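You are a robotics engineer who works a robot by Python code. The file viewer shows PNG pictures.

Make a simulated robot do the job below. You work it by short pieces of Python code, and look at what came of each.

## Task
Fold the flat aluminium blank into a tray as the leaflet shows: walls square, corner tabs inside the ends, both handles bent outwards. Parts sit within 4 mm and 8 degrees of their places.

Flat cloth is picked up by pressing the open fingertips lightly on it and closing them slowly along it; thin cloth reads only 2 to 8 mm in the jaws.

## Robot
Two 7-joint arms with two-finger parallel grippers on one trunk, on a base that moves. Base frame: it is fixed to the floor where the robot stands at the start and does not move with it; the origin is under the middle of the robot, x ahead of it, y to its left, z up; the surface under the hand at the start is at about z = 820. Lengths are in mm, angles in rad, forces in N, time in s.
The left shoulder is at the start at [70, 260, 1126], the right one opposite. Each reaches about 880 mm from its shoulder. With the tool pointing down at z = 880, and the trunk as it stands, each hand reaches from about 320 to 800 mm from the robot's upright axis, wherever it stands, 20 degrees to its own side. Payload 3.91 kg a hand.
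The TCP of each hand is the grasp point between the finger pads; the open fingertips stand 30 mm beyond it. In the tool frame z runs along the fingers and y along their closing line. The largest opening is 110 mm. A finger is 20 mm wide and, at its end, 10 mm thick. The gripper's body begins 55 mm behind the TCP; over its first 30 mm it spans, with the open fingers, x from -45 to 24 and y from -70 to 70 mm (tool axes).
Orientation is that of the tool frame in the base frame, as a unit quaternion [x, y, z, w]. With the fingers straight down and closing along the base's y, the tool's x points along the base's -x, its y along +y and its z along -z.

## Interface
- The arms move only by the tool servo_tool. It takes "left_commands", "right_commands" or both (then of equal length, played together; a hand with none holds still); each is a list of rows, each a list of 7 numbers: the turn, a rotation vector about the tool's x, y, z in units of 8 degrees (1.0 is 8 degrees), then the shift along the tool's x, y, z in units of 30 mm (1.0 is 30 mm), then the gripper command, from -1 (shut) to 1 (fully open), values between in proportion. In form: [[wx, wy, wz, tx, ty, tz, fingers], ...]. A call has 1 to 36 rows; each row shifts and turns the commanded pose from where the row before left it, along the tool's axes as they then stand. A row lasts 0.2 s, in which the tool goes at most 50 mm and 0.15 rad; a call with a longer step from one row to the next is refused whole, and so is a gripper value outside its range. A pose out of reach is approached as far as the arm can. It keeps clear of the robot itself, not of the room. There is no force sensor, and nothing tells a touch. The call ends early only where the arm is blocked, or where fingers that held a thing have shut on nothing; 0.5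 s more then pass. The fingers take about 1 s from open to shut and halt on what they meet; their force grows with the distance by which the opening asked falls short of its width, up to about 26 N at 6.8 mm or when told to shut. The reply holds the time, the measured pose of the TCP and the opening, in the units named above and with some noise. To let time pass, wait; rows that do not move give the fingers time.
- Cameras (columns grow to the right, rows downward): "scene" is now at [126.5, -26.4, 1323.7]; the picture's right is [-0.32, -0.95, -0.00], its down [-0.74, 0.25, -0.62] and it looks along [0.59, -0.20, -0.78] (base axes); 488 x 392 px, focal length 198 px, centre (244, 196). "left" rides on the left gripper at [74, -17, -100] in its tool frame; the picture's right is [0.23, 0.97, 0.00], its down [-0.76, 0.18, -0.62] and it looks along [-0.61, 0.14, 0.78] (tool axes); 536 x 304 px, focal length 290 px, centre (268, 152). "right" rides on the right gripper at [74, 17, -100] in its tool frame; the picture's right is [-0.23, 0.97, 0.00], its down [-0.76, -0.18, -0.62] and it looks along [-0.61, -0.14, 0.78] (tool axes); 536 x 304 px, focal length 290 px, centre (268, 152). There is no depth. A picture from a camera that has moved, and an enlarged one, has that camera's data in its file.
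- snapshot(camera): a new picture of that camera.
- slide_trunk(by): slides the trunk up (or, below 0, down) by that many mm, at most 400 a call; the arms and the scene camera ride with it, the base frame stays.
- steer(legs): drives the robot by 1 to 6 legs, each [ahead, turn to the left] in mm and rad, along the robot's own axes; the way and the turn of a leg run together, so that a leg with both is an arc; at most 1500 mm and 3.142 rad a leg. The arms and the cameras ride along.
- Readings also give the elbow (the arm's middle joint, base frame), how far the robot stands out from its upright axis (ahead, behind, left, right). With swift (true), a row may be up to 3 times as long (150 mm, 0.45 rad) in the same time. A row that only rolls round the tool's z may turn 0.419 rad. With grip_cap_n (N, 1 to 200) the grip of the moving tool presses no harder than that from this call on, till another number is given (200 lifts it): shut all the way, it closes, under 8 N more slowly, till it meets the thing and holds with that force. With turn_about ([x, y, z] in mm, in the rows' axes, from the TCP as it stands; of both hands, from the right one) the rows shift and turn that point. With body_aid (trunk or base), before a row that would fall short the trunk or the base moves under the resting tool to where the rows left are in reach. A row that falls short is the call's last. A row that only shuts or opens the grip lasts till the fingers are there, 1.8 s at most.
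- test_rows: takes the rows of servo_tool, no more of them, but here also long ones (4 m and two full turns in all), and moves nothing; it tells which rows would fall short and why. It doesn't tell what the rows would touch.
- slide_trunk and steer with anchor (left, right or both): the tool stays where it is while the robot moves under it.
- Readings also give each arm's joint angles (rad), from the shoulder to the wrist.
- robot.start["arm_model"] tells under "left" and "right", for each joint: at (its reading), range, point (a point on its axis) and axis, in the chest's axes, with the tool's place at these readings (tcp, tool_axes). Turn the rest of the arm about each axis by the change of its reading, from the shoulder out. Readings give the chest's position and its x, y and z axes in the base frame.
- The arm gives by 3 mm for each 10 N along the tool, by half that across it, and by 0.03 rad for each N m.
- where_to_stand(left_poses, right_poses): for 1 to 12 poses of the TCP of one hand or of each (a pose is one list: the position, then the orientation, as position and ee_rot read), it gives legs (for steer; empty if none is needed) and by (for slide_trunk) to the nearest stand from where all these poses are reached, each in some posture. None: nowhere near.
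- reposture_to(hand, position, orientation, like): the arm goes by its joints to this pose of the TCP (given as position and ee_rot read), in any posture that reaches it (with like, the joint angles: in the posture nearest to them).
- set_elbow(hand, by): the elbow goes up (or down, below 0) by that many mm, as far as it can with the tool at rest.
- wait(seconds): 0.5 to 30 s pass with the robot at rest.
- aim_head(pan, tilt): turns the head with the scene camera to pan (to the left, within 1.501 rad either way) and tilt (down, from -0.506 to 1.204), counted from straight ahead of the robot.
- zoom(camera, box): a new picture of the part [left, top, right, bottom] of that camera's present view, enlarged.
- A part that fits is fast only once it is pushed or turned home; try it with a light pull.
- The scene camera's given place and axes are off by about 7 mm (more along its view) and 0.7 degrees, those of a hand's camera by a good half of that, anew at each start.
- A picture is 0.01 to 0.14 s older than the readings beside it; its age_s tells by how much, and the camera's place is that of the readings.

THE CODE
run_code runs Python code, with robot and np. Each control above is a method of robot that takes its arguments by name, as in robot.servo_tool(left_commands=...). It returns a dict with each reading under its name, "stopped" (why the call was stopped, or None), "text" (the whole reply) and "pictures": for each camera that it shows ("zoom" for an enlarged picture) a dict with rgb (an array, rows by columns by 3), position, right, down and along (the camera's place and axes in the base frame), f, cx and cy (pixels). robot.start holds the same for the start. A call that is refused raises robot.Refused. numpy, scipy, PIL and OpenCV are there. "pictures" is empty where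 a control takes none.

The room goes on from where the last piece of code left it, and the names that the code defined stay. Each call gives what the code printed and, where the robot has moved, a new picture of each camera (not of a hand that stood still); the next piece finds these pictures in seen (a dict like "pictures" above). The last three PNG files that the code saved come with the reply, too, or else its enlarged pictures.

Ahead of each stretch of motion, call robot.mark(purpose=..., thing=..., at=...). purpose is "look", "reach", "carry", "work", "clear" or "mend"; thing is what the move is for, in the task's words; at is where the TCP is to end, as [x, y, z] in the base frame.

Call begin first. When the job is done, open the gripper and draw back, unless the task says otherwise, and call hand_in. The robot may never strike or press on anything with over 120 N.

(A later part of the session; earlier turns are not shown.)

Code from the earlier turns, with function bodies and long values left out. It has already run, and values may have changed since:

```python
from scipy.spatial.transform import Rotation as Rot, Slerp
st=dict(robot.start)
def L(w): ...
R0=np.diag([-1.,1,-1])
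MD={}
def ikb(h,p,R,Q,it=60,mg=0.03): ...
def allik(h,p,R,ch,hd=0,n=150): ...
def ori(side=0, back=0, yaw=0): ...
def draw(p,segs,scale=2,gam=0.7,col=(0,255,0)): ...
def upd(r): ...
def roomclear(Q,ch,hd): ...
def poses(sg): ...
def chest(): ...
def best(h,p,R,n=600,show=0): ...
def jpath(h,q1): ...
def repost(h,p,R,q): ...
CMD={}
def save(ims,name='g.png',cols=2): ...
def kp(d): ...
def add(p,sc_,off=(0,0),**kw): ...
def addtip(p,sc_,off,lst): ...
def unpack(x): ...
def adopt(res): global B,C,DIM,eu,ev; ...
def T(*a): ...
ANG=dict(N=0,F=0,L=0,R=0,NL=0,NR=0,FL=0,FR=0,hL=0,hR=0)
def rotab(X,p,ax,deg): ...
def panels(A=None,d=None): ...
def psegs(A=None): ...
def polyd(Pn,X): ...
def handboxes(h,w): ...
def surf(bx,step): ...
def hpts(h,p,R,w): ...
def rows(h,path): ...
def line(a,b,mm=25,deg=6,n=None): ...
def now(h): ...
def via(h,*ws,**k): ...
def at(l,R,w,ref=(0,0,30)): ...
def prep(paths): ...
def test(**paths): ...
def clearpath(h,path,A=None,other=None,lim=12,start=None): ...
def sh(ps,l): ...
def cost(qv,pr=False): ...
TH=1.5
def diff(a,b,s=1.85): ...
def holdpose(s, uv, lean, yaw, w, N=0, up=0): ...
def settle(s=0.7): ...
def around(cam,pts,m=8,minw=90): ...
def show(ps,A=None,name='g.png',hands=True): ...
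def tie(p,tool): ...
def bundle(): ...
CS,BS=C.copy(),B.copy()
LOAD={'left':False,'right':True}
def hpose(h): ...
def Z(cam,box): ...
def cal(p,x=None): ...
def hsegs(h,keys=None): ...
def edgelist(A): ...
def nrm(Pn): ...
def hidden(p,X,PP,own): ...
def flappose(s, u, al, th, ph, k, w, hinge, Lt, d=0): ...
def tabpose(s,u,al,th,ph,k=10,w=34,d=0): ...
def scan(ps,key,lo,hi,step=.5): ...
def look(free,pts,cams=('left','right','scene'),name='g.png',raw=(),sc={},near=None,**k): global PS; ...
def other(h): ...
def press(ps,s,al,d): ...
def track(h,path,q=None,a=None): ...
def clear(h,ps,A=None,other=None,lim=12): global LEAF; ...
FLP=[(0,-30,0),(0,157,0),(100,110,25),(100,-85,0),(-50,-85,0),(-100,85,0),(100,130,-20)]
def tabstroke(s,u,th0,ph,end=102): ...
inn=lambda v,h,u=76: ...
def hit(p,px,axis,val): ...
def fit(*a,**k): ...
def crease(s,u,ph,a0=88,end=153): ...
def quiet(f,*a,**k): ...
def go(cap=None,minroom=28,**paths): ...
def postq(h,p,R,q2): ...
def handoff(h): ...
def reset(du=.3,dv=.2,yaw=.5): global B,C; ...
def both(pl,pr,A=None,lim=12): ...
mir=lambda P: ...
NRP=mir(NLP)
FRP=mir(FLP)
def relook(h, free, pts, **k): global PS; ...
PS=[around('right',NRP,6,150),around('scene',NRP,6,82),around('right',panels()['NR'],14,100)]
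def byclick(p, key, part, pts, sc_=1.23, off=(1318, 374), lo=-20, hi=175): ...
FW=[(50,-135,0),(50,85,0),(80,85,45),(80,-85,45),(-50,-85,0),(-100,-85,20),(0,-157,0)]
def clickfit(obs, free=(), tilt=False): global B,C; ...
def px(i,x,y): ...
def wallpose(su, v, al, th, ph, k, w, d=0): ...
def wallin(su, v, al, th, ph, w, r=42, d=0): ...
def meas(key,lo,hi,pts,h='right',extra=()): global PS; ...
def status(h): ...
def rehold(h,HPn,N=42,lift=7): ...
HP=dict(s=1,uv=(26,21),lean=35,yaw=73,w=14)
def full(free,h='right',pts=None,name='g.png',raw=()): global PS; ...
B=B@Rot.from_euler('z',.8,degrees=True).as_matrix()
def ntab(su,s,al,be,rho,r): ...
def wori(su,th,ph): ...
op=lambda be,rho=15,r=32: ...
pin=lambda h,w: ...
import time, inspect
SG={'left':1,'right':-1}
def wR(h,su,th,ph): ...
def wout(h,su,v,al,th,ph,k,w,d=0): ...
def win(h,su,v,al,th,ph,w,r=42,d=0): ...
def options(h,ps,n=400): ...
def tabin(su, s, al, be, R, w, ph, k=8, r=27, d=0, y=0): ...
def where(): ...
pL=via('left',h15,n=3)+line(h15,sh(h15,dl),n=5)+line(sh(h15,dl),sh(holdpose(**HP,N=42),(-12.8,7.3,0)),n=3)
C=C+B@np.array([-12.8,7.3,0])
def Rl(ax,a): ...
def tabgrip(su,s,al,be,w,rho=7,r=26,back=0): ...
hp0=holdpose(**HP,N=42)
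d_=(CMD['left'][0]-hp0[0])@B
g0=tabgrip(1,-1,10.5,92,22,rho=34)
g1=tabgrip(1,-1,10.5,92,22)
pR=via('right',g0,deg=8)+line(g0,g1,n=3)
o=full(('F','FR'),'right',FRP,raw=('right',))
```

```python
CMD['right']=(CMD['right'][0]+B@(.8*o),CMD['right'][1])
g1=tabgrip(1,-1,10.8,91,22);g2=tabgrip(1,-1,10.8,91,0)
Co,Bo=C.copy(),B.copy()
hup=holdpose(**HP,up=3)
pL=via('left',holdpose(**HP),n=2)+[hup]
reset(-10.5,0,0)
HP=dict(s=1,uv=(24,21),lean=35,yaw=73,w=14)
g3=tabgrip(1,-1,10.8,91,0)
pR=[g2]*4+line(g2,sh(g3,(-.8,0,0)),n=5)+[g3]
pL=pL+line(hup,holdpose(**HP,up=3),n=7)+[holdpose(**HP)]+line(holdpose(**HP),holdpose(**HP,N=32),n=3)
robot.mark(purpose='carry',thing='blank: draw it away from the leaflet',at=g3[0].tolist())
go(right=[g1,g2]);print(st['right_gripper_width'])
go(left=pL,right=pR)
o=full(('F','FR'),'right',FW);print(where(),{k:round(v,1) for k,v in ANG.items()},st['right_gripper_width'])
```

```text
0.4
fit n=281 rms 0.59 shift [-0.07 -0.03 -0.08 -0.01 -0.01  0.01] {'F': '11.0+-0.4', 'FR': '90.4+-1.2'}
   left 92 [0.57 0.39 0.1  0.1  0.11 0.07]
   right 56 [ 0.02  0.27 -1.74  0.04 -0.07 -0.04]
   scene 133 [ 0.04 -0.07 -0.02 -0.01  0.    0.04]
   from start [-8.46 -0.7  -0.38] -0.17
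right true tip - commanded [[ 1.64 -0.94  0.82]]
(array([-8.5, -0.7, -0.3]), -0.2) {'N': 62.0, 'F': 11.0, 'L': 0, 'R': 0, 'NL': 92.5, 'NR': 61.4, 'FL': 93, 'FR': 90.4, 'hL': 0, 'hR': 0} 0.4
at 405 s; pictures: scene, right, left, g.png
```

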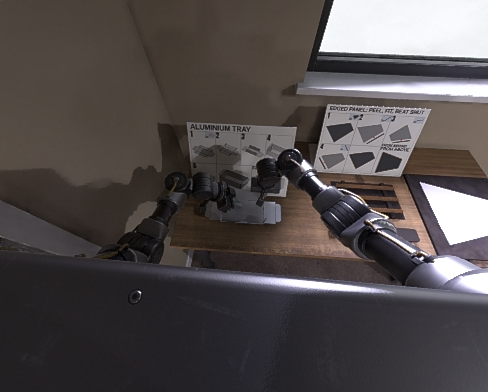

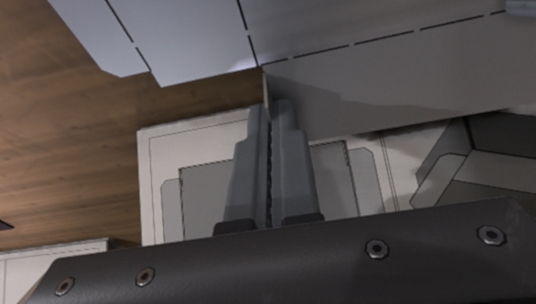

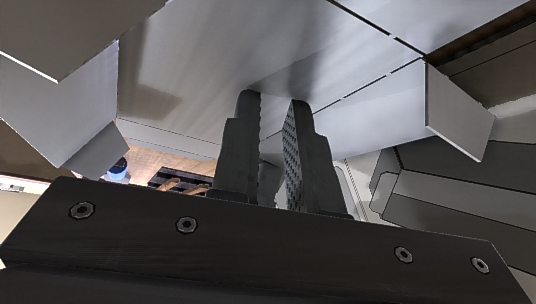

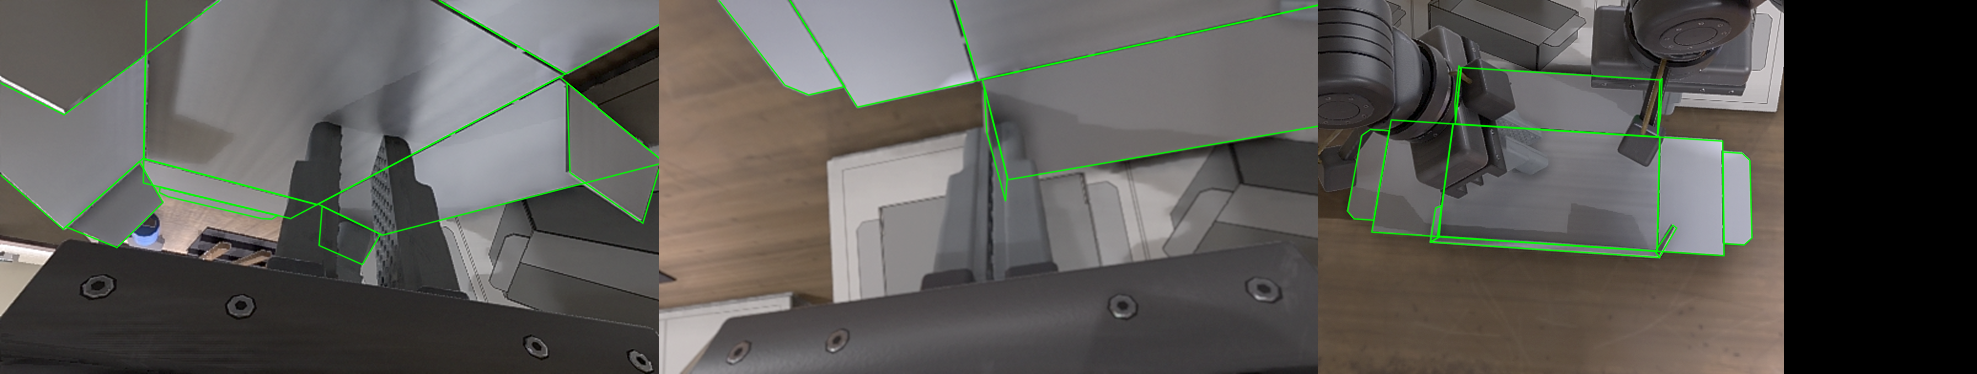

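```python
CMD['right']=(tabgrip(1,-1,10.8,91,0)[0],CMD['right'][1])
def sync_hp(h,N):
    d_=(CMD[h][0]-holdpose(**HP,N=N)[0])@B;HP['uv']=(float(HP['uv'][0]+d_[0]),float(HP['uv'][1]+d_[1]));print('holder at',np.round(HP['uv'],1))
sync_hp('left',32)
seq=[(10.8+(42-10.8)*s**1.5,91+(42-91)*s) for s in np.arange(1,12)/11]
pR=[tabgrip(1,-1,a,b,0) for a,b in seq]
for (a,b),ps in list(zip(seq,pR))[::5]: print(clear('right',ps,{'F':a,'FR':b},other('right')))
pL=via('left',holdpose(**HP,N=40),n=3)
robot.mark(purpose='work',thing='far right corner tab and far wall',at=pR[-1][0].tolist())
go(left=pL,right=pR);upd(robot.wait(seconds=1.5))
ANG['F']=40;ANG['FR']=44
o=full(('F','FR'),'right',FW);print(where(),{k:round(v,1) for k,v in ANG.items()},st['right_gripper_width'])
```

```text
holder at [21.9 21.8]
{'tip+1:F': 6.2, 'tip+1:FR': -0.7, 'fin+1:FR': 10.1, 'tip-1:F': 6.2, 'tip-1:FR': -0.7, 'fin-1:FR': 10.1}
{'tip+1:F': 6.3, 'tip+1:FR': -0.7, 'fin+1:FR': 10.1, 'tip-1:F': 6.3, 'tip-1:FR': -0.7, 'fin-1:FR': 10.1}
{'tip+1:F': 6.2, 'tip+1:FR': -0.8, 'fin+1:FR': 10.1, 'tip-1:F': 6.2, 'tip-1:FR': -0.8, 'fin-1:FR': 10.1}
fit n=264 rms 0.76 shift [ 0.01  0.01 -0.05 -0.02 -0.02  0.01] {'F': '40.5+-0.4', 'FR': '41.4+-0.9'}
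   left 72 [ 0.54  0.25 -0.51  0.15  0.08  0.01]
   right 54 [ 0.19  0.45 -1.03  0.01  0.03 -0.01]
   scene 138 [ 0.   -0.07 -0.02 -0.04 -0.04  0.08]
   from start [-8.84 -0.47 -0.35] -0.43
right true tip - commanded [[ 0.08 -0.73  0.23]]
(array([-8.8, -0.5, -0.3]), -0.4) {'N': 62.0, 'F': 40.5, 'L': 0, 'R': 0, 'NL': 92.5, 'NR': 61.4, 'FL': 93, 'FR': 41.4, 'hL': 0, 'hR': 0} 0.4
at 409 s; pictures: scene, right, g.png
```

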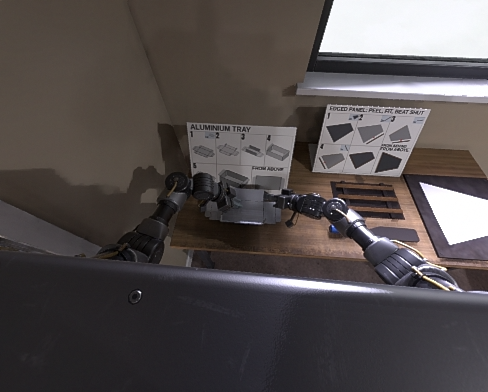

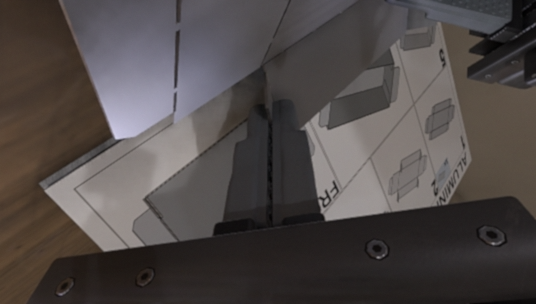

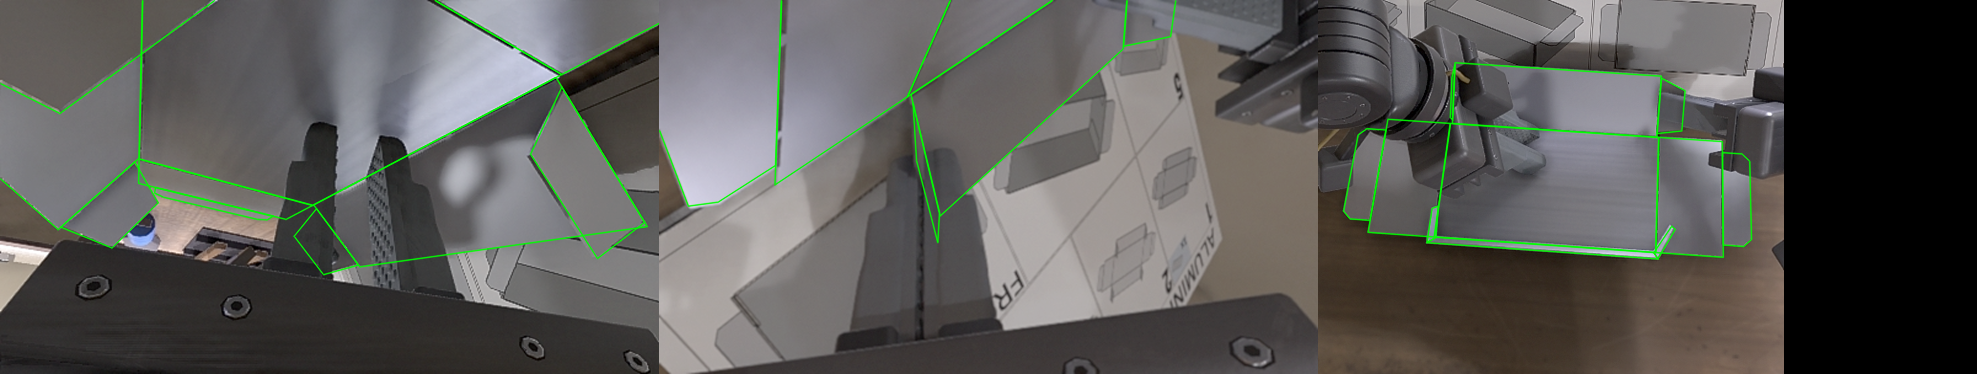

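```python
A1={'F':20,'FR':61}
HPn=dict(s=-1,uv=(-5,-22),lean=35,yaw=84,w=0)
rel=[tabgrip(1,-1,42+(20-42)*s,42+(60-42)*s,0) for s in np.arange(1,6)/5]+[tabgrip(1,-1,20,60,20)]
w1=tabgrip(1,-1,20,62,20,rho=34)
print(clear('right',holdpose(**{**HPn,'uv':(-14,-22)}),{'F':162,'FR':20,'FL':20}))
# left: poke NL
def poke(h,P,lean,yaw,w=0,y=0): return at(P,ori(0,lean,-SG[h]*yaw),w,(9.7,y,30))
for lean,yaw in ((35,73),(35,55),(25,55),(30,40)):
    P=[holdpose(**HP,up=10)]+[poke('left',ntab(-1,1,60,b,17,24)+[0,-3,0],lean,yaw) for b in (100,70,40)]
    print(lean,yaw);Q=track('left',P)
    P2=[sh(P[1],(0,0,40)),tabgrip(1,1,20,93,20,rho=34),tabgrip(1,1,20,93,0),tabgrip(1,1,55,42,0)]
    track('left',P2,Q[-1],P[-1])
print('FL first')
P2=[holdpose(**HP,up=10),tabgrip(1,1,20,93,20,rho=34),tabgrip(1,1,20,93,0),tabgrip(1,1,35,65,0),tabgrip(1,1,55,42,0),tabgrip(1,1,29,60,0),tabgrip(1,1,29,60,0,rho=34)]
Q=track('left',P2);print(Q)
for ps in P2[2:5]: options('left',ps);print()
```

```text
{'tip+1:base': -0.5, 'tip-1:base': -0.5, 'tip-1:F': 4.5, 'fin-1:F': 7.8}
35 73
end q [ 0.19  0.27 -0.2   1.66 -1.43 -0.74  0.46] elbow [-314.  324.  210.] room [ 70.  -8. -13. -20.]
end q [ 0.31  0.54 -0.85  1.34 -0.3   0.14  0.96] elbow [-288.  402.  249.] room [-24.  79.  62. -72.]
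35 55
end q [ 0.04  0.15 -0.06  1.79 -1.28 -0.94  0.5 ] elbow [-368.  285.  191.] room [ 70.  -4. -10. -15.]
end q [ 0.25  0.47 -0.66  1.32 -0.45  0.11  0.84] elbow [-303.  385.  235.] room [-20.  78.  69. -55.]
25 55
end q [ 0.21  0.25 -0.32  1.75 -1.43 -1.02  0.9 ] elbow [-307.  313.  209.] room [70.  5. -1. -9.]
end q [ 0.43  0.6  -1.14  1.35 -0.08  0.16  1.13] elbow [-263.  420.  271.] room [-31.  63.  48. -90.]
30 40
end q [-0.01  0.08 -0.1   1.86 -1.09 -1.17  0.57] elbow [-387.  258.  186.] room [70. 19. 17. 13.]
end q [ 0.32  0.54 -0.87  1.34 -0.29  0.14  0.97] elbow [-287.  404.  251.] room [-10.  79.  61. -74.]
FL first
end q [ 0.22  0.19 -0.1   1.52 -1.05 -0.79  1.09] elbow [-301.  296.  207.] room [ 70.  68.  72.   8. -23.  17.   6.]
[[ 0.35  0.08 -0.22  1.3  -1.24 -0.85  0.19]
 [ 0.33  0.08 -0.54  1.54 -0.32 -1.52  0.86]
 [ 0.36  0.1  -0.58  1.44 -0.29 -1.42  0.88]
 [ 0.14  0.12 -0.16  1.53 -0.71 -0.82  0.79]
 [ 0.15  0.23 -0.11  1.25 -0.87 -0.09  0.49]
 [ 0.24  0.16 -0.14  1.42 -0.94 -0.76  0.99]
 [ 0.22  0.19 -0.1   1.52 -1.05 -0.79  1.09]]
    [ 0.3  -0.32 -0.27  1.31  1.1  -1.15 -0.78] 0.08 [-279.  103.  232.] 115.0
    [ 0.33  0.06 -0.59  1.45  0.07 -1.43  0.54] 0.46 [-268.  234.  213.] 73.0
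    [ 0.56  0.19 -0.77  1.34 -0.99 -1.28  1.71] 0.48 [-194.  278.  258.] 52.0
    [ 0.87  0.26 -1.32  1.31 -1.11 -0.95  2.28] 0.35 [-122.  296.  329.] 34.0

    [ 0.14 -0.34  0.45  1.53 -0.7  -1.09  0.07] 0.06 [-337.  117.  210.] 115.0
    [ 0.11 -0.16  0.23  1.52 -0.75 -0.99  0.37] 0.24 [-342.  175.  195.] 96.0
    [ 0.29  0.39 -0.63  1.55 -0.55 -0.67  1.18] 0.8 [-286.  358.  230.] -28.0
    [ 0.78  0.6  -1.55  1.57 -0.2  -0.53  1.74] 0.94 [-179.  417.  330.] -87.0

    [ 0.31 -0.22  0.93  1.06 -1.4  -0.79 -0.08] 0.06 [-283.  172.  212.] 63.0
    [ 0.17  0.3  -0.26  1.27 -0.76 -0.02  0.59] 0.7 [-323.  334.  210.] -31.0
    [ 0.29  0.51 -0.78  1.33 -0.36  0.13  0.92] 0.92 [-294.  396.  244.] -66.0
    [ 0.61  0.64 -1.54  1.34  0.2   0.15  1.34] 1.03 [-225.  429.  301.] -99.0
at 409 s; pictures: none, as the robot has not moved
```

```python
def marg(h,Q): m=MD[h];return np.minimum(Q-m['rg'][:,0],m['rg'][:,1]-Q).min(1).round(2)
T1=[tabgrip(1,1,20,93,20,rho=34),tabgrip(1,1,20,93,0),tabgrip(1,1,35,65,0),tabgrip(1,1,55,45,0),tabgrip(1,1,29,60,0),tabgrip(1,1,29,60,0,rho=34)]
T2=[wout('left',1,38,a,t,26,4,30) for a,t in ((29,5),(60,10),(90,15),(120,15),(157,15),(90,15))]
for q2 in (-.1,-.2,-.28):
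    q=postq('left',*T1[0][:2],q2);print('START',q)
    Q=track('left',T1+T2,q,T1[0]);print(marg('left',Q))
    for lean,yaw in ((35,55),(30,40),(35,20)):
        T3=[poke('left',ntab(-1,1,60,b,17,24)+[0,-3,0],lean,yaw) for b in (100,70,40,70)]+[holdpose(**HP)]
        Q3=track('left',T3,Q[-1],T2[-1]);print('    ',lean,yaw,marg('left',Q3))
```

```text
START [ 0.34 -0.1  -0.63  1.43  1.15 -1.43 -0.5 ]
end q [ 0.67 -0.32  0.8   0.86 -1.32 -1.93 -0.54] elbow [-171.  129.  290.] room [115. 115. 115.  68. 115. 113. 115. 115. 115. 115. 115. 115.]
[0.3  0.22 0.03 0.15 0.08 0.03 0.24 0.03 0.03 0.03 0.03 0.07]
end q [ 0.29 -0.26  0.39  1.28 -1.19 -1.28 -0.41] elbow [-283.  141.  219.] room [115. 115. 115. 115. 115.]
     35 55 [0.03 0.03 0.03 0.03 0.14]
end q [ 0.3  -0.12  0.15  1.26 -1.25 -1.1  -0.14] elbow [-275.  188.  213.] room [101. 106. 108. 107. 107.]
     30 40 [0.24 0.22 0.21 0.22 0.22]
end q [ 0.34  0.05 -0.16  1.27 -1.21 -0.88  0.1 ] elbow [-260.  242.  217.] room [10. 12. 14. 12. 73.]
     35 20 [0.56 0.56 0.57 0.56 0.26]
START [ 0.33 -0.2  -0.51  1.39  1.29 -1.33 -0.75]
end q [ 0.67 -0.32  0.8   0.86 -1.32 -1.93 -0.54] elbow [-171.  129.  290.] room [115. 115. 115.  68. 115. 113. 115. 115. 115. 115. 115. 115.]
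[0.18 0.15 0.03 0.15 0.08 0.03 0.24 0.03 0.03 0.03 0.03 0.07]
end q [ 0.29 -0.26  0.39  1.28 -1.19 -1.28 -0.41] elbow [-283.  141.  219.] room [115. 115. 115. 115. 115.]
     35 55 [0.03 0.03 0.03 0.03 0.14]
end q [ 0.3  -0.12  0.15  1.26 -1.25 -1.1  -0.14] elbow [-275.  188.  213.] room [101. 106. 108. 107. 107.]
     30 40 [0.24 0.22 0.21 0.22 0.22]
end q [ 0.34  0.05 -0.16  1.27 -1.21 -0.88  0.1 ] elbow [-260.  242.  217.] room [10. 12. 14. 12. 73.]
     35 20 [0.56 0.56 0.57 0.56 0.26]
START [ 0.33 -0.28 -0.39  1.38  1.33 -1.25 -0.9 ]
end q [ 0.67 -0.32  0.8   0.86 -1.32 -1.93 -0.54] elbow [-171.  129.  290.] room [115. 115. 115.  68. 115. 113. 115. 115. 115. 115. 115. 115.]
[0.12 0.09 0.03 0.15 0.08 0.03 0.24 0.03 0.03 0.03 0.03 0.07]
end q [ 0.29 -0.26  0.39  1.28 -1.19 -1.28 -0.41] elbow [-283.  141.  219.] room [115. 115. 115. 115. 115.]
     35 55 [0.03 0.03 0.03 0.03 0.14]
end q [ 0.3  -0.12  0.15  1.26 -1.25 -1.1  -0.14] elbow [-275.  188.  213.] room [101. 106. 108. 107. 107.]
     30 40 [0.24 0.22 0.21 0.22 0.22]
end q [ 0.34  0.05 -0.16  1.27 -1.21 -0.88  0.1 ] elbow [-260.  242.  217.] room [10. 12. 14. 12. 73.]
     35 20 [0.56 0.56 0.57 0.56 0.26]
at 409 s; pictures: none, as the robot has not moved
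```

```python
print({k:v for k,v in st.items() if 'out' in k or 'trunk' in k or 'base' in k or 'chest' in k})
def hpt(s,u,al,be,r):
    a=np.radians(al);g=np.radians(al-be);l1=DIM[7]-DIM[1]
    return np.array([u,s*(DIM[1]+l1*np.cos(a)+r*np.cos(g)),-TH/2+l1*np.sin(a)+r*np.sin(g)])
def hgrip(s,u,al,be,ph,w=0,r=8): return at(hpt(s,u,al,be,r),ori(s*(90-al+be),ph),w,(9.5 if ph>3 else 0,0,30))
def tasks(s,ph):
    return [flappose(s,0,a,th,ph,8,30,DIM[1],DIM[8]-DIM[1]) for a,th in ((-5,35),(25,35),(55,33))]+[hgrip(s,0,100,45,ph),hgrip(s,0,153,103,ph),hgrip(s,0,105,58,ph),at((0,s*93,60),ori(0,ph),18),at((0,s*90,33),ori(0,ph),10)]
KL=[tabgrip(1,1,20,93,0),tabgrip(1,1,45,45,0),T2[0],T2[2],T2[4],poke('left',ntab(-1,1,60,40,17,24),30,45),holdpose(**HP)]+[tasks(1,25)[i] for i in (0,2,4,5,7)]
ch0,hd0=chest()
def quality(h,ps,ch,hd,n=120):
    Q,mg,el=allik(h,ps[0],ps[1],ch,hd,n)
    if not len(Q): return -1
    ok=(Q[:,0]<1.8)&(np.abs(Q[:,2])<2)&(Q[:,5]<.6)
    if not ok.any(): return -1
    rc=roomclear(Q,ch,hd) if h=='left' else mg*0+999
    return float(np.minimum(mg,rc/200)[ok].max())
t0=time.time()
for du,dv,dz,dh in ((0,0,0,0),(0,0,60,0),(0,0,0,-.35),(0,0,0,-.6),(0,0,0,.35),(-80,0,0,0),(0,-110,0,0),(0,-110,0,.25),(-60,-60,0,.3),(0,-180,0,.2)):
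    ch=ch0+BS@np.array([du,dv,dz]);print((du,dv,dz,dh),np.round([quality('left',ps,ch,hd0+dh) for ps in KL],2))
print(time.time()-t0)
```

```text
{'trunk travel left (down, up)': [-925.0, 15.0], 'stands out': [563.0, 284.0, 347.0, 464.0], 'chest position': [-2.7, 2.7, 1414.9], 'chest axes': [[0.9253, -0.3792, 0.0023], [0.3792, 0.9253, -0.0007], [-0.0018, 0.0015, 1.0]], "left joints allow a turn about the tool's z of": [4.538, -1.222], "right joints allow a turn about the tool's z of": [2.618, -5.061]}
(0, 0, 0, 0) [0.4  0.26 0.3  0.23 0.15 0.14 0.3  0.21 0.08 0.26 0.13 0.31]
(0, 0, 60, 0) [0.46 0.31 0.48 0.43 0.31 0.27 0.39 0.27 0.27 0.35 0.31 0.25]
(0, 0, 0, -0.35) [0.45 0.22 0.18 0.04 0.02 0.09 0.23 0.13 0.06 0.22 0.1  0.13]
(0, 0, 0, -0.6) [ 0.45  0.24  0.1   0.01 -0.    0.14  0.2   0.16  0.08  0.19  0.12  0.2 ]
(0, 0, 0, 0.35) [ 0.24  0.24 -1.   -1.    0.05  0.27  0.3   0.14  0.11  0.21  0.23  0.25]
(-80, 0, 0, 0) [0.46 0.29 0.22 0.27 0.26 0.33 0.41 0.15 0.17 0.32 0.14 0.33]
(0, -110, 0, 0) [0.56 0.25 0.42 0.37 0.27 0.11 0.32 0.13 0.1  0.26 0.11 0.49]
(0, -110, 0, 0.25) [0.54 0.27 0.24 0.22 0.47 0.17 0.39 0.18 0.14 0.25 0.19 0.47]
(-60, -60, 0, 0.3) [ 0.27  0.35 -1.   -1.   -1.    0.2   0.35  0.28  0.26  0.35  0.27  0.36]
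(0, -180, 0, 0.2) [0.62 0.35 0.37 0.27 0.48 0.22 0.44 0.22 0.19 0.32 0.25 0.57]
5.506264925003052
at 409 s; pictures: none, as the robot has not moved
```

```python
def bestrun(h,path,n=200,show=True):
    ch,hd=chest();Rz=Rot.from_euler('z',hd).as_matrix();Q,mg,el=allik(h,path[0][0],path[0][1],ch,hd,n)
    if not len(Q): print('none');return
    ok=(Q[:,0]<1.6)&(np.abs(Q[:,2])<1.8)&(Q[:,5]<.6);Q=Q[ok];Q0=Q.copy();m=marg(h,Q);rc=roomclear(Q,ch,hd) if h=='left' else m*0+200;a=path[0]
    for b in path[1:]:
        for p,R,w in line(a,b,mm=15,deg=5):
            Q,e=ikb(h,Rz.T@(p-ch),Rz.T@R,Q,it=4);m=np.minimum(m,marg(h,Q))
            if h=='left': rc=np.minimum(rc,roomclear(Q,ch,hd))
        a=b
    i=np.argmax(np.minimum(m,rc/250))
    if show: print('margin',m[i],'room',rc[i].round(),'from',Q0[i].round(2),'to',Q[i].round(2))
    return Q0[i]
print('FL')
for al,bk in ((20,0),(35,0),(45,0),(55,0),(20,20),(35,15),(45,10),(50,-10)):
    print(al,bk,end=' ');bestrun('left',[tabgrip(1,1,20,93,20,rho=34,back=bk),tabgrip(1,1,20,93,0,back=bk),tabgrip(1,1,al,45,0,back=bk),tabgrip(1,1,25,60,0,back=bk)])
print('F')
for th,ph in ((15,26),(15,35),(15,45),(5,35),(0,35),(5,45),(25,35)):
    print(th,ph,end=' ');bestrun('left',[wout('left',1,36,a,t,ph,4,30) for a,t in ((29,min(5,th)),(60,min(th,10)),(90,th),(120,th),(157,th))])
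print('NL')
for lean,yaw in ((30,40),(30,50),(40,40),(40,55),(45,30),(20,45),(45,70)):
    print(lean,yaw,end=' ');bestrun('left',[poke('left',ntab(-1,1,60,b,17,24)+[0,-3,0],lean,yaw) for b in (100,70,40)])
print('end')
for ph in (0,15,25,35,45):
    print(ph,end=' ');bestrun('left',tasks(1,ph))
```

```text
FL
20 0 margin 0.16 room 40.0 from [ 0.36  0.09 -0.51  1.52 -0.58 -1.51  1.1 ] to [ 0.27  0.03  0.09  1.35 -1.07 -0.92  0.89]
35 0 margin 0.13 room 59.0 from [ 0.32  0.08 -0.58  1.55 -0.04 -1.52  0.63] to [ 0.27 -0.23  0.49  1.36 -1.04 -1.19  0.46]
45 0 margin 0.23 room 54.0 from [ 0.32  0.07 -0.6   1.55  0.07 -1.52  0.55] to [ 0.26 -0.15  0.37  1.35 -1.08 -1.11  0.61]
55 0 margin 0.19 room 56.0 from [ 0.32  0.06 -0.64  1.55  0.3  -1.52  0.35] to [ 0.27 -0.15  0.38  1.35 -1.08 -1.11  0.6 ]
20 20 margin 0.21 room 68.0 from [ 0.1  -0.11 -0.54  1.6   0.82 -0.97 -0.31] to [ 0.06 -0.19  0.31  1.48 -0.74 -0.72  0.33]
35 15 margin 0.18 room 64.0 from [ 0.15 -0.11 -0.55  1.58  0.9  -1.08 -0.37] to [ 0.1  -0.2   0.34  1.47 -0.82 -0.84  0.38]
45 10 margin 0.22 room 46.0 from [ 0.26  0.05 -0.76  1.57  0.79 -1.31 -0.03] to [ 0.14 -0.12  0.26  1.45 -0.88 -0.89  0.53]
50 -10 margin 0.16 room 55.0 from [ 0.37 -0.05 -0.35  1.43 -0.34 -1.65  0.71] to [ 0.4  -0.15  0.45  1.19 -1.24 -1.29  0.7 ]
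F
15 26 margin 0.16 room 28.0 from [ 1.    0.19 -1.3   0.79 -1.12 -0.04  0.44] to [ 0.91  0.27 -1.23  1.04 -1.27 -0.08  0.63]
15 35 margin 0.09 room 23.0 from [ 0.89  0.2  -0.99  0.69 -1.19 -0.08  0.18] to [ 0.77  0.28 -0.91  0.98 -1.35 -0.16  0.43]
15 45 margin 0.08 room 20.0 from [ 0.88  0.17 -0.88  0.48 -1.21  0.06 -0.03] to [ 0.69  0.27 -0.73  0.89 -1.36 -0.1   0.26]
5 35 margin 0.08 room 15.0 from [ 0.85  0.15 -0.74  0.62 -1.26 -0.27  0.04] to [ 0.59  0.28 -0.64  1.19 -1.35 -0.43  0.32]
0 35 margin 0.07 room 20.0 from [ 0.74  0.17 -0.58  0.79 -1.25 -0.44 -0.01] to [ 0.5   0.26 -0.51  1.27 -1.35 -0.55  0.23]
5 45 margin 0.08 room 15.0 from [ 0.87  0.13 -0.68  0.39 -1.26 -0.09 -0.17] to [ 0.53  0.27 -0.49  1.1  -1.35 -0.32  0.15]
25 35 margin 0.11 room 29.0 from [ 0.98  0.25 -1.36  0.81 -1.01  0.17  0.42] to [ 0.96  0.18 -1.27  0.66 -1.33  0.24  0.45]
NL
30 40 margin 0.32 room 67.0 from [-0.04 -0.07  0.01  1.85 -1.01 -1.26  0.33] to [-0.05 -0.07  0.08  1.86 -1.1  -1.24  0.35]
30 50 margin 0.1 room 15.0 from [ 0.07  0.04 -0.05  1.78 -1.34 -1.14  0.59] to [ 0.05  0.07 -0.02  1.79 -1.37 -1.11  0.59]
40 40 margin 0.29 room 75.0 from [-0.14 -0.11  0.1   1.87 -0.87 -1.04  0.08] to [-0.15 -0.09  0.14  1.88 -0.94 -1.02  0.12]
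40 55 margin 0.12 room 33.0 from [-0.   -0.02  0.14  1.77 -1.31 -0.96  0.28] to [-0.02  0.01  0.17  1.77 -1.34 -0.93  0.29]
45 30 margin 0.33 room 79.0 from [-0.25 -0.07 -0.08  1.91 -0.42 -0.91 -0.06] to [-0.26 -0.04 -0.04  1.92 -0.49 -0.89 -0.  ]
20 45 margin 0.22 room 115.0 from [ 0.06 -0.18 -0.37  1.77  1.16 -1.56 -1.57] to [ 0.04 -0.17 -0.33  1.79  1.14 -1.57 -1.61]
45 70 margin 0.03 room -19.0 from [ 0.1   0.13  0.05  1.62 -1.43 -0.7   0.24] to [ 0.08  0.16  0.06  1.63 -1.44 -0.66  0.24]
end
0 margin 0.03 room 72.0 from [ 0.55 -0.31  1.25  1.13 -1.41 -1.88  0.49] to [ 0.3  -0.23  0.09  1.46 -0.98 -1.88  0.94]
15 margin 0.03 room -18.0 from [ 0.18  0.21  0.05  1.4  -1.3  -0.73  1.35] to [ 0.92  0.34 -1.44  1.59 -1.32 -0.85  2.66]
25 margin 0.06 room 4.0 from [ 0.05  0.05  0.26  1.52 -1.17 -0.81  1.06] to [ 0.26  0.26 -0.65  1.76 -0.7  -1.43  1.4 ]
35 margin 0.03 room 3.0 from [ 0.08 -0.34  0.81  1.56 -1.15 -0.97  0.47] to [ 0.09  0.14 -0.82  1.78  0.87 -1.18 -0.03]
45 margin 0.17 room 48.0 from [-0.17 -0.03  0.17  1.63 -0.65 -0.53  0.7 ] to [-0.19 -0.22 -0.32  1.79  0.57 -0.77 -0.4 ]
at 409 s; pictures: none, as the robot has not moved
```

```python
def run(h,path,q=None,a=None,mm=15,deg=5):
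    ch,hd=chest();Rz=Rot.from_euler('z',hd).as_matrix();Q=np.array(st[h+'_joint angles'] if q is None else q)[None];out=[];a=a or now(h)
    for b in path:
        for p,R,w in line(a,b,mm=mm,deg=deg): Q,e=ikb(h,Rz.T@(p-ch),Rz.T@R,Q,it=3);out.append(Q[0])
        a=b
    out=np.array(out);return float(marg(h,out).min()),float(roomclear(out,ch,hd).min().round()) if h=='left' else 200,out[-1].round(2)
print('NL grip')
for bk0,bk1 in ((90,90),(100,100),(110,110),(80,80),(100,80),(110,90),(100,70),(90,70)):
    print(bk0,bk1,end=' ');bestrun('left',[tabgrip(-1,1,62,92,20,rho=13,r=55,back=bk0),tabgrip(-1,1,62,92,0,rho=13,r=24,back=bk0),tabgrip(-1,1,62,42,0,rho=13,r=24,back=bk1)])
print('FL from here')
for bk in (-10,0,10,20,30):
    for be in (45,50):
        P=[holdpose(**HP,up=10),tabgrip(1,1,21,93,20,rho=34,back=bk),tabgrip(1,1,21,93,0,back=bk),tabgrip(1,1,21,be,0,back=bk),tabgrip(1,1,21,60,0,back=bk),tabgrip(1,1,21,60,20,rho=34,back=bk)]
        r=run('left',P);print(bk,be,r)
        P2=[tabgrip(-1,1,62,92,20,rho=13,r=55,back=100),tabgrip(-1,1,62,92,0,rho=13,r=24,back=100),tabgrip(-1,1,62,42,0,rho=13,r=24,back=100),tabgrip(-1,1,62,60,20,rho=13,r=55,back=100),holdpose(**HP)]
        print('      ',run('left',P2,r[2],P[-1]))
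```

```text
NL grip
90 90 margin 0.03 room 115.0 from [-0.12 -0.36 -0.39  1.94  1.35 -1.04 -1.2 ] to [-0.15 -0.37 -0.27  1.86  1.04 -1.03 -0.11]
100 100 margin 0.18 room 63.0 from [-0.13 -0.01 -0.75  1.96  1.16 -1.01 -0.55] to [-0.15 -0.22 -0.54  1.8   1.15 -0.86  0.12]
110 110 margin 0.21 room 32.0 from [-0.16  0.12 -0.86  1.94  1.02 -0.8  -0.26] to [-0.15 -0.19 -0.67  1.71  1.22 -0.65  0.23]
80 80 margin 0.31 room 14.0 from [ 0.02  0.01 -0.32  1.93 -0.81 -1.7   1.09] to [-0.05  0.09 -0.32  1.9  -0.46 -1.41  1.63]
100 80 margin 0.22 room 52.0 from [-0.11  0.02 -0.79  1.96  1.19 -1.02 -0.53] to [-0.06 -0.18 -0.38  1.85  1.09 -1.35  0.04]
110 90 margin 0.22 room 51.0 from [-0.2   0.08 -0.79  1.95  0.96 -0.78 -0.29] to [-0.1  -0.18 -0.49  1.85  1.14 -1.12  0.07]
100 70 margin 0.19 room 53.0 from [-0.11  0.02 -0.78  1.96  1.19 -1.02 -0.53] to [-0.01 -0.21 -0.24  1.82  1.01 -1.56 -0.01]
90 70 margin 0.03 room 115.0 from [-0.12 -0.37 -0.39  1.94  1.35 -1.04 -1.2 ] to [ 0.07 -0.18 -0.32  1.76  1.44 -1.59 -0.34]
FL from here
-10 45 (0.03, 63.0, array([ 0.51, -0.27,  0.79,  1.18, -1.44, -1.6 ,  0.69]))
       (0.05, -68.0, array([ 0.77,  0.43, -1.33,  1.39, -0.71, -0.29,  0.8 ]))
-10 50 (0.03, 68.0, array([ 0.51, -0.27,  0.79,  1.18, -1.44, -1.6 ,  0.69]))
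       (0.05, -68.0, array([ 0.77,  0.43, -1.33,  1.39, -0.71, -0.29,  0.8 ]))
0 45 (0.1, 51.0, array([ 0.35, -0.24,  0.62,  1.36, -1.34, -1.33,  0.7 ]))
       (0.03, -61.0, array([ 0.71,  0.42, -1.22,  1.38, -0.77, -0.33,  0.74]))
0 50 (0.12, 51.0, array([ 0.35, -0.24,  0.62,  1.36, -1.34, -1.33,  0.7 ]))
       (0.03, -61.0, array([ 0.71,  0.42, -1.22,  1.38, -0.77, -0.33,  0.74]))
10 45 (0.23, 19.0, array([ 0.18, -0.08,  0.28,  1.51, -1.09, -0.98,  0.78]))
       (0.03, -19.0, array([ 0.42,  0.21, -0.5 ,  1.3 , -1.1 , -0.66,  0.32]))
10 50 (0.23, 19.0, array([ 0.18, -0.08,  0.28,  1.51, -1.09, -0.98,  0.78]))
       (0.03, -19.0, array([ 0.42,  0.21, -0.5 ,  1.3 , -1.1 , -0.66,  0.32]))
20 45 (0.23, 2.0, array([ 0.06,  0.1 , -0.05,  1.59, -0.71, -0.69,  0.82]))
       (0.1, -5.0, array([ 0.39,  0.17, -0.42,  1.29, -1.13, -0.71,  0.27]))
20 50 (0.23, 3.0, array([ 0.06,  0.1 , -0.05,  1.59, -0.71, -0.69,  0.82]))
       (0.1, -5.0, array([ 0.39,  0.17, -0.42,  1.29, -1.13, -0.71,  0.27]))
30 45 (0.23, -10.0, array([-0.03,  0.11, -0.13,  1.61, -0.44, -0.5 ,  0.69]))
       (0.12, 13.0, array([ 0.34,  0.05, -0.16,  1.27, -1.21, -0.88,  0.1 ]))
30 50 (0.23, -4.0, array([-0.03,  0.11, -0.13,  1.61, -0.44, -0.5 ,  0.69]))
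       (0.12, 13.0, array([ 0.34,  0.05, -0.16,  1.27, -1.21, -0.88,  0.1 ]))
at 409 s; pictures: none, as the robot has not moved
```

```python
HPn=dict(s=-1,uv=(6,-22),lean=37,yaw=75,w=14)
pR=rel+line(rel[-1],w1,n=2)
up=holdpose(**HPn,up=16);mid=line(w1,up,n=2)[0];mid=sh(mid,(0,0,26))
pR+=line(w1,mid,deg=8)+line(mid,up,deg=8)+line(up,holdpose(**HPn),n=2)+line(holdpose(**HPn),holdpose(**HPn,N=36),n=3)
RL=wR('left',1,-20,28)
f0=tabin(1,1,20,93,RL,0,28,k=9,r=26,d=-4)
l0=holdpose(**HP);l1=holdpose(**HP,up=9)
pL=[now('left')]*6+via('left',l0,n=2)+[l1]+line(l1,f0,mm=12,deg=4)
print(len(pR),len(pL),both(pL[6:],pR[6:],A1,lim=9));print(run('left',pL))
test(left=pL,right=pR)
```

```text
23 16 {'l tip+1:base': -0.6, 'l tip+1:F': 7.7, 'l tip-1:base': -0.6, 'l tip+1:FL': 3.0, 'l tip-1:FL': 3.0, 'r tip+1:base': -0.7, 'r tip-1:base': -0.7, 'r body:N': 6.4}
(0.23, 33.0, array([ 0.39,  0.21, -0.33,  1.37, -1.08, -0.8 , -0.21]))
23 rows: every row is in reach
at 409 s; pictures: scene
```

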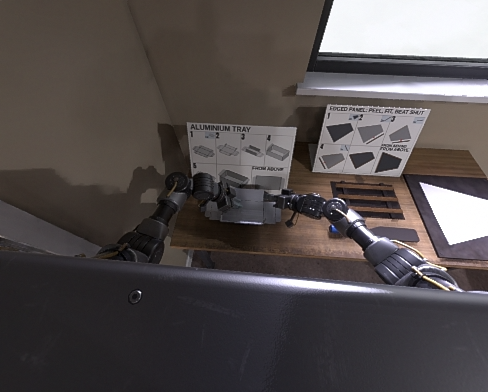

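```python
from matplotlib.path import Path as MPath
```

```text
Traceback (most recent call last):
  File "code110", line 2, in <module>
    from matplotlib.path import Path as MPath
ModuleNotFoundError: No module named 'matplotlib'
at 409 s; pictures: none, as the robot has not moved
```

```python
def inpoly(Pn,X):
    n=np.cross(Pn[1]-Pn[0],Pn[2]-Pn[1]);ok=np.ones(len(X),bool)
    for i in range(len(Pn)): ok&=(np.cross(Pn[(i+1)%len(Pn)]-Pn[i],X-Pn[i])@n)>=0
    return ok
def touch(h,ps,key,A,nv,d=0):
    # slide the pose along the panel's normal (the side nv) till the fingers just touch it, then press d mm
    Pn=panels(A)[key];n=nrm(Pn);n=n*np.sign(n@nv);X=np.vstack([v for k,v in hpts(h,*ps).items() if k[:3] in('tip','fin')]);X=X[inpoly(Pn,X)]
    z=(X-Pn[0])@n-TH/2;global CP;CP=X[np.argmin(z)]-n*z.min();return sh(ps,-n*(z.min()+d))
def tpoke(su,s,al,be,lean,yaw,rho,r,d=0):
    key='NF'[su>0]+'RL'[s>0];h='left' if s>0 else 'right';P=ntab(su,s,al,be,rho,r)
    return touch(h,poke(h,P,lean,yaw,0,10*s),key,{key[0]:al,key:be},ntab(su,s,al,be+5,rho,r)-P,d)
for lean,yaw in ((30,45),(30,55),(35,55),(35,65),(25,55)):
    S=[tpoke(1,1,a,b,lean,yaw,15,22,d) for a,b,d in ((20,93,-4),(20,80,1),(18,65,1),(15,52,1.5),(13,40,1.5))]
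    r=run('left',[l1]+S+[sh(S[2],(0,-5,30))]);print(lean,yaw,r)
    N_=[tpoke(-1,1,a,b,33,38,14,r_,d) for a,b,r_,d in ((62,93,28,-4),(61,75,28,1),(58,58,28,1),(55,40,28,1.5))]
    r2=run('left',[sh(N_[0],(0,0,30))]+N_,r[2],sh(S[2],(0,-5,30)));print('    ',r2)
for ps,(a,b) in zip(N_,((62,93),(61,75),(58,58),(55,40))): print(L(ps[0]+ps[1]@[10,10,30]),clear('left',ps,{'N':a,'NL':b}))
```

```text
30 45 (0.24, 48.0, array([ 0.31,  0.03, -0.07,  1.51, -1.18, -1.15,  0.52]))
     (0.23, 14.0, array([-0.09,  0.11, -0.17,  1.92, -0.87, -1.13,  0.46]))
30 55 (0.13, 59.0, array([ 0.38,  0.08, -0.1 ,  1.43, -1.34, -1.05,  0.52]))
     (0.11, 5.0, array([-0.08,  0.13, -0.19,  1.92, -0.86, -1.12,  0.49]))
35 55 (0.21, 43.0, array([ 0.33,  0.1 , -0.08,  1.47, -1.26, -0.96,  0.45]))
     (0.19, 6.0, array([-0.08,  0.13, -0.19,  1.92, -0.87, -1.12,  0.49]))
35 65 (0.09, 46.0, array([ 0.41,  0.14, -0.11,  1.37, -1.37, -0.86,  0.39]))
     (0.09, 1.0, array([-0.08,  0.14, -0.21,  1.92, -0.86, -1.12,  0.5 ]))
25 55 (0.04, 68.0, array([ 0.43,  0.05, -0.1 ,  1.38, -1.42, -1.15,  0.6 ]))
     (0.03, -6.0, array([-0.07,  0.17, -0.23,  1.92, -0.85, -1.11,  0.53]))
[-51.22  71.58  30.12] {'tip+1:N': 7.0, 'tip+1:NL': 3.3, 'fin+1:N': 10.4, 'fin+1:NL': 8.5, 'tip-1:N': 1.6, 'tip-1:NL': 11.5, 'fin-1:N': 9.8}
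[-50.54  81.34  30.77] {'tip+1:N': 8.5, 'tip+1:NL': -0.5, 'fin+1:N': 11.9, 'fin+1:NL': 10.2, 'tip-1:N': 3.1, 'tip-1:NL': 5.0, 'fin-1:N': 10.9, 'fin-1:NL': 10.9}
[-52.94  86.71  30.23] {'tip+1:N': 7.7, 'tip+1:NL': -0.6, 'fin+1:NL': 11.0, 'tip-1:N': 2.5, 'tip-1:NL': 3.0, 'fin-1:N': 11.7, 'fin-1:NL': 11.5}
[-57.84  92.54  27.74] {'tip+1:N': 4.4, 'tip+1:NL': -0.7, 'fin+1:NL': 11.0, 'tip-1:N': -0.7, 'tip-1:NL': -0.3, 'fin-1:N': 11.8}
at 409 s; pictures: none, as the robot has not moved
```

```python
HPn=dict(s=-1,uv=(12,-20),lean=34,yaw=75,w=14)
pR=rel+line(rel[-1],w1,n=2)
up=holdpose(**HPn,up=16);mid=line(w1,up,n=2)[0];mid=sh(mid,(0,0,26))
pR+=line(w1,mid,deg=8)+line(mid,up,deg=8)+line(up,holdpose(**HPn),n=2)+line(holdpose(**HPn),holdpose(**HPn,N=36),n=3)
f0=tpoke(1,1,20,93,30,50,15,22,-5)
pL=[now('left')]*7+via('left',l0,n=2)+[l1]+line(l1,f0,mm=10,deg=3)
print(len(pR),len(pL),both(pL[6:],pR[6:],A1,lim=9));print(run('left',pL))
robot.mark(purpose='reach',thing='far left corner tab (right hand takes over holding the base)',at=f0[0].tolist())
go(left=pL,right=pR);HP=HPn;LOAD.update(left=False,right=True);ANG.update(A1)
o=full(('F','FR','FL'),'left',FW);print(where(),{k:round(v,1) for k,v in ANG.items()},st['left_joint angles'])
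```

```text
23 18 {'l tip+1:base': -0.7, 'l tip+1:F': 5.2, 'l tip-1:base': -0.7, 'l tip+1:FL': 3.9, 'r tip+1:base': -0.7, 'r tip-1:base': -0.7}
(0.23, 62.0, array([ 0.32,  0.07, -0.17,  1.42, -1.05, -1.05,  0.38]))
fit n=216 rms 0.62 shift [-0.01 -0.03 -0.06 -0.    0.02  0.01] {'F': '18.2+-0.4', 'FR': '69.9+-0.5', 'FL': '95.2+-0.7'}
   left 41 [ 0.21  0.01 -0.35 -0.05  0.12  0.08]
   right 74 [-0.34  0.34 -0.46 -0.12 -0.22 -0.14]
   scene 101 [-0.01 -0.05 -0.11  0.   -0.04 -0.08]
   from start [-8.3  -0.87 -0.36] -0.36
left true tip - commanded [[ 1.2  -0.15 -1.1 ]]
(array([-8.3, -0.9, -0.3]), -0.4) {'N': 62.0, 'F': 18.2, 'L': 0, 'R': 0, 'NL': 92.5, 'NR': 61.4, 'FL': 95.2, 'FR': 69.9, 'hL': 0, 'hR': 0} [0.311, 0.068, -0.162, 1.412, -1.031, -1.052, 0.36]
at 415 s; pictures: scene, right, left, g.png
```

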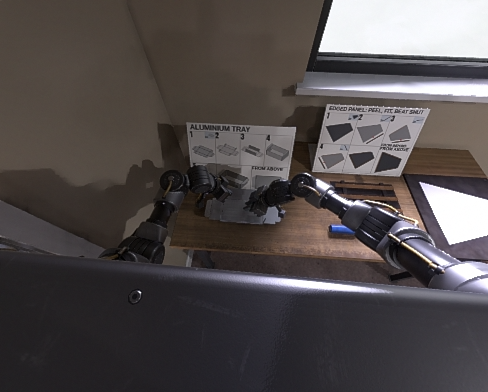

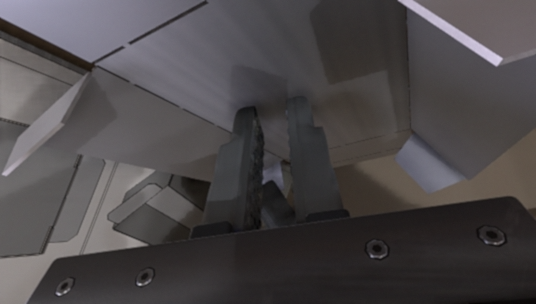

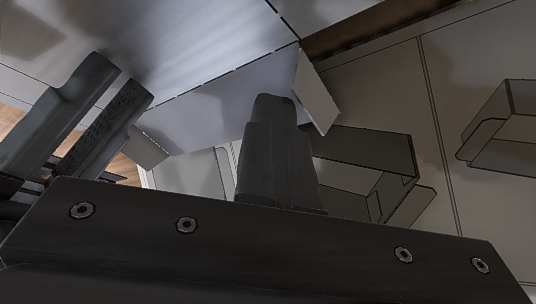

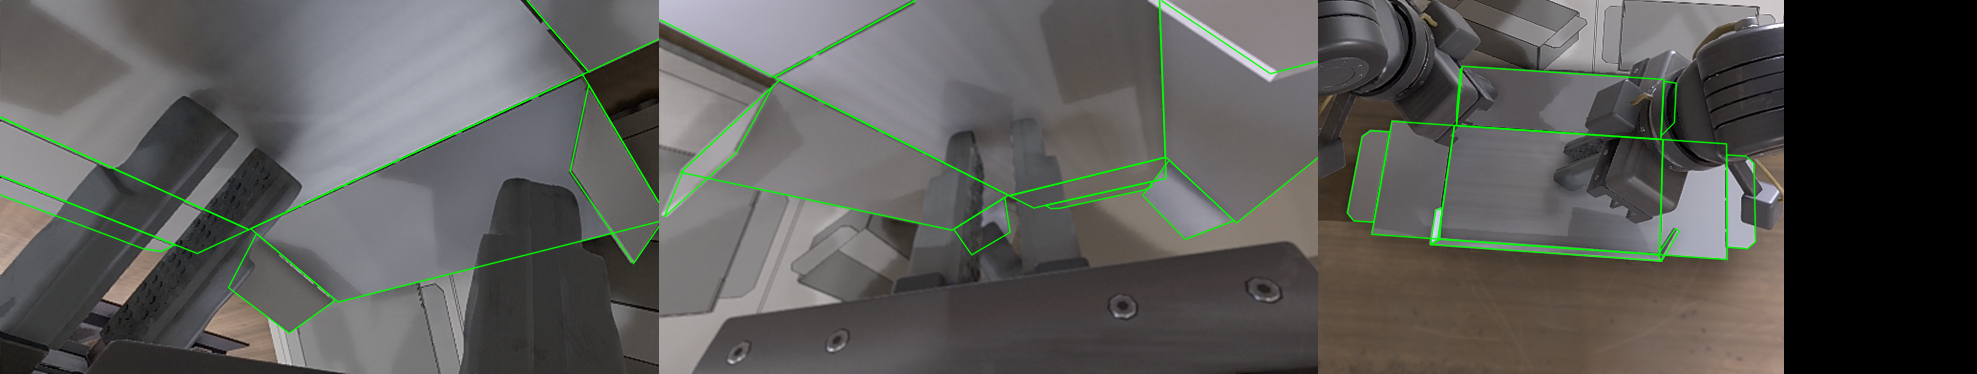

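```python
ims=meas('FR',55,80,FRP,'left',('F',))
ims+=[draw(p,[],.92 if p['cam']!='scene' else .714) for p in PS]
ims+=meas('NR',50,80,NRP,'left',('N',))
save(ims,'g.png',3)
```

```text
scan FR [(70.0, 0.46), (73.0, 0.413), (60.0, 0.403)]
==> {'FR': 69.9, 'F': 18.3} hand off [ 1.02  0.01 -0.88]
scan NR [(64.0, 0.62), (60.0, 0.532), (67.0, 0.515)]
==> {'NR': 63.5, 'N': 61.9} hand off [ 1.34 -0.36 -1.31]
at 415 s; pictures: g.png
```

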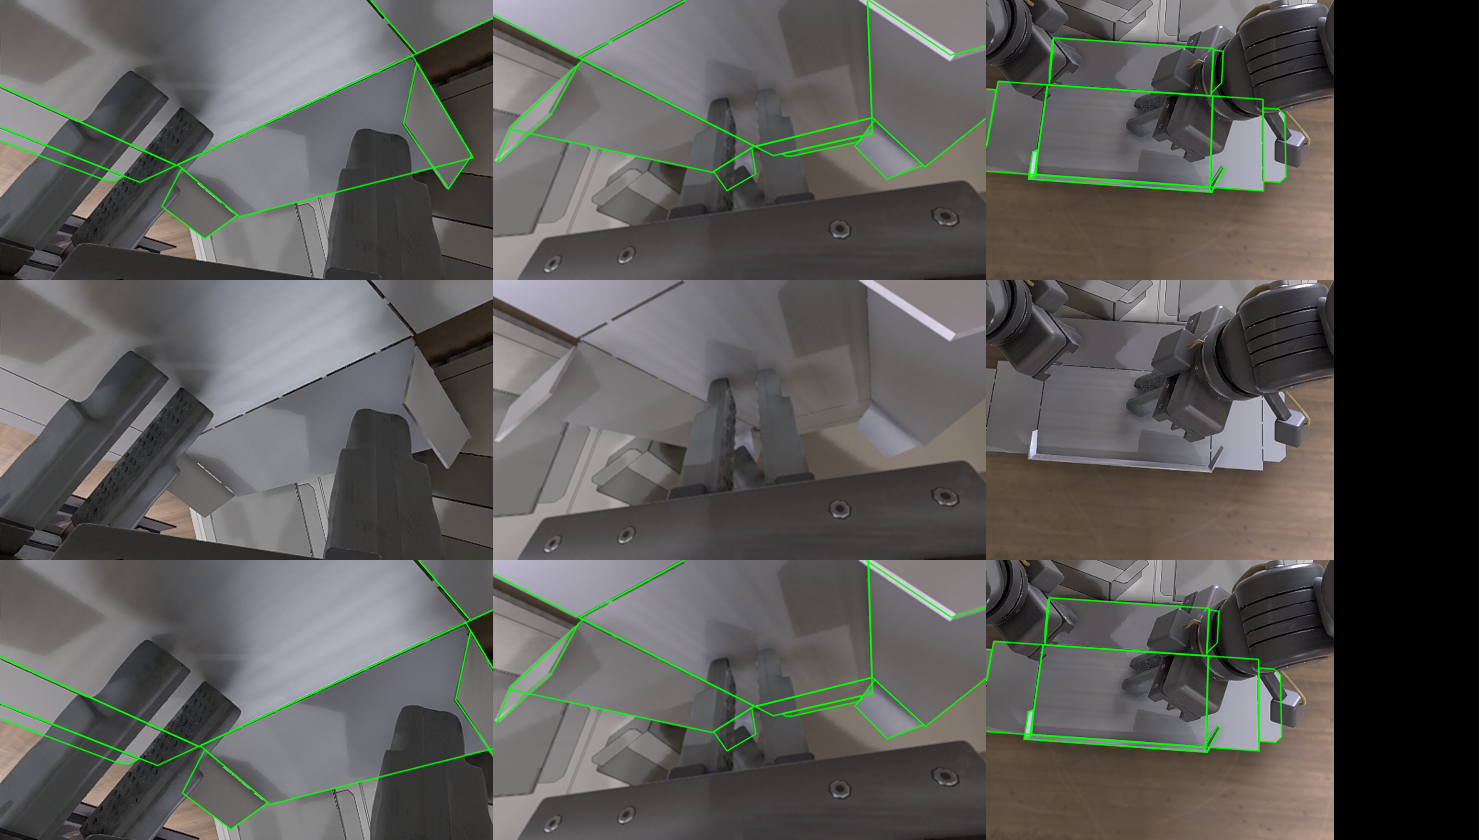

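```python
CMD['left']=(CMD['left'][0]+B@(.7*o),CMD['left'][1])
sq=((18,88,0),(18,78,1),(17,66,1),(15,54,1.5),(13,43,1.5),(11,33,2))
S=[tpoke(1,1,a,b,30,50,15,20,d) for a,b,d in sq]
for ps,(a,b,d) in zip(S,sq): print(L(ps[0]+ps[1]@[10,10,30]),clear('left',ps,{'F':a,'FL':b},lim=7))
print(run('left',S))
robot.mark(purpose='work',thing='far left corner tab',at=S[-1][0].tolist())
go(left=S);upd(robot.wait(seconds=2));LOAD['left']=True
ANG['F']=11
save(meas('FL',20,60,FLP,'left',('F',)),'g.png',3)
```

```text
[63.92 79.15 19.67] {'tip+1:FL': -0.3, 'tip-1:FL': 6.5}
[63.96 84.25 19.55] {'tip+1:FL': -0.7, 'tip-1:FL': 5.8}
[64.7  88.8  18.04] {'tip+1:FL': -0.7, 'tip-1:FL': 5.8}
[65.83 91.92 15.7 ] {'tip+1:FL': -0.7, 'tip-1:FL': 4.9}
[66.85 94.01 13.19] {'tip+1:FL': -0.7, 'tip-1:FL': 4.1}
[67.81 95.82 10.08] {'tip+1:FL': -0.6, 'tip-1:FL': 2.7}
(0.39, 52.0, array([ 0.31,  0.1 , -0.13,  1.38, -1.04, -1.01,  0.33]))
scan FL [(27.0, 0.742), (50.0, 0.634), (58.0, 0.565)]
==> {'FL': 27.3, 'F': 12.4} hand off [-0.83  1.33  0.39]
at 419 s; pictures: scene, left, g.png
```

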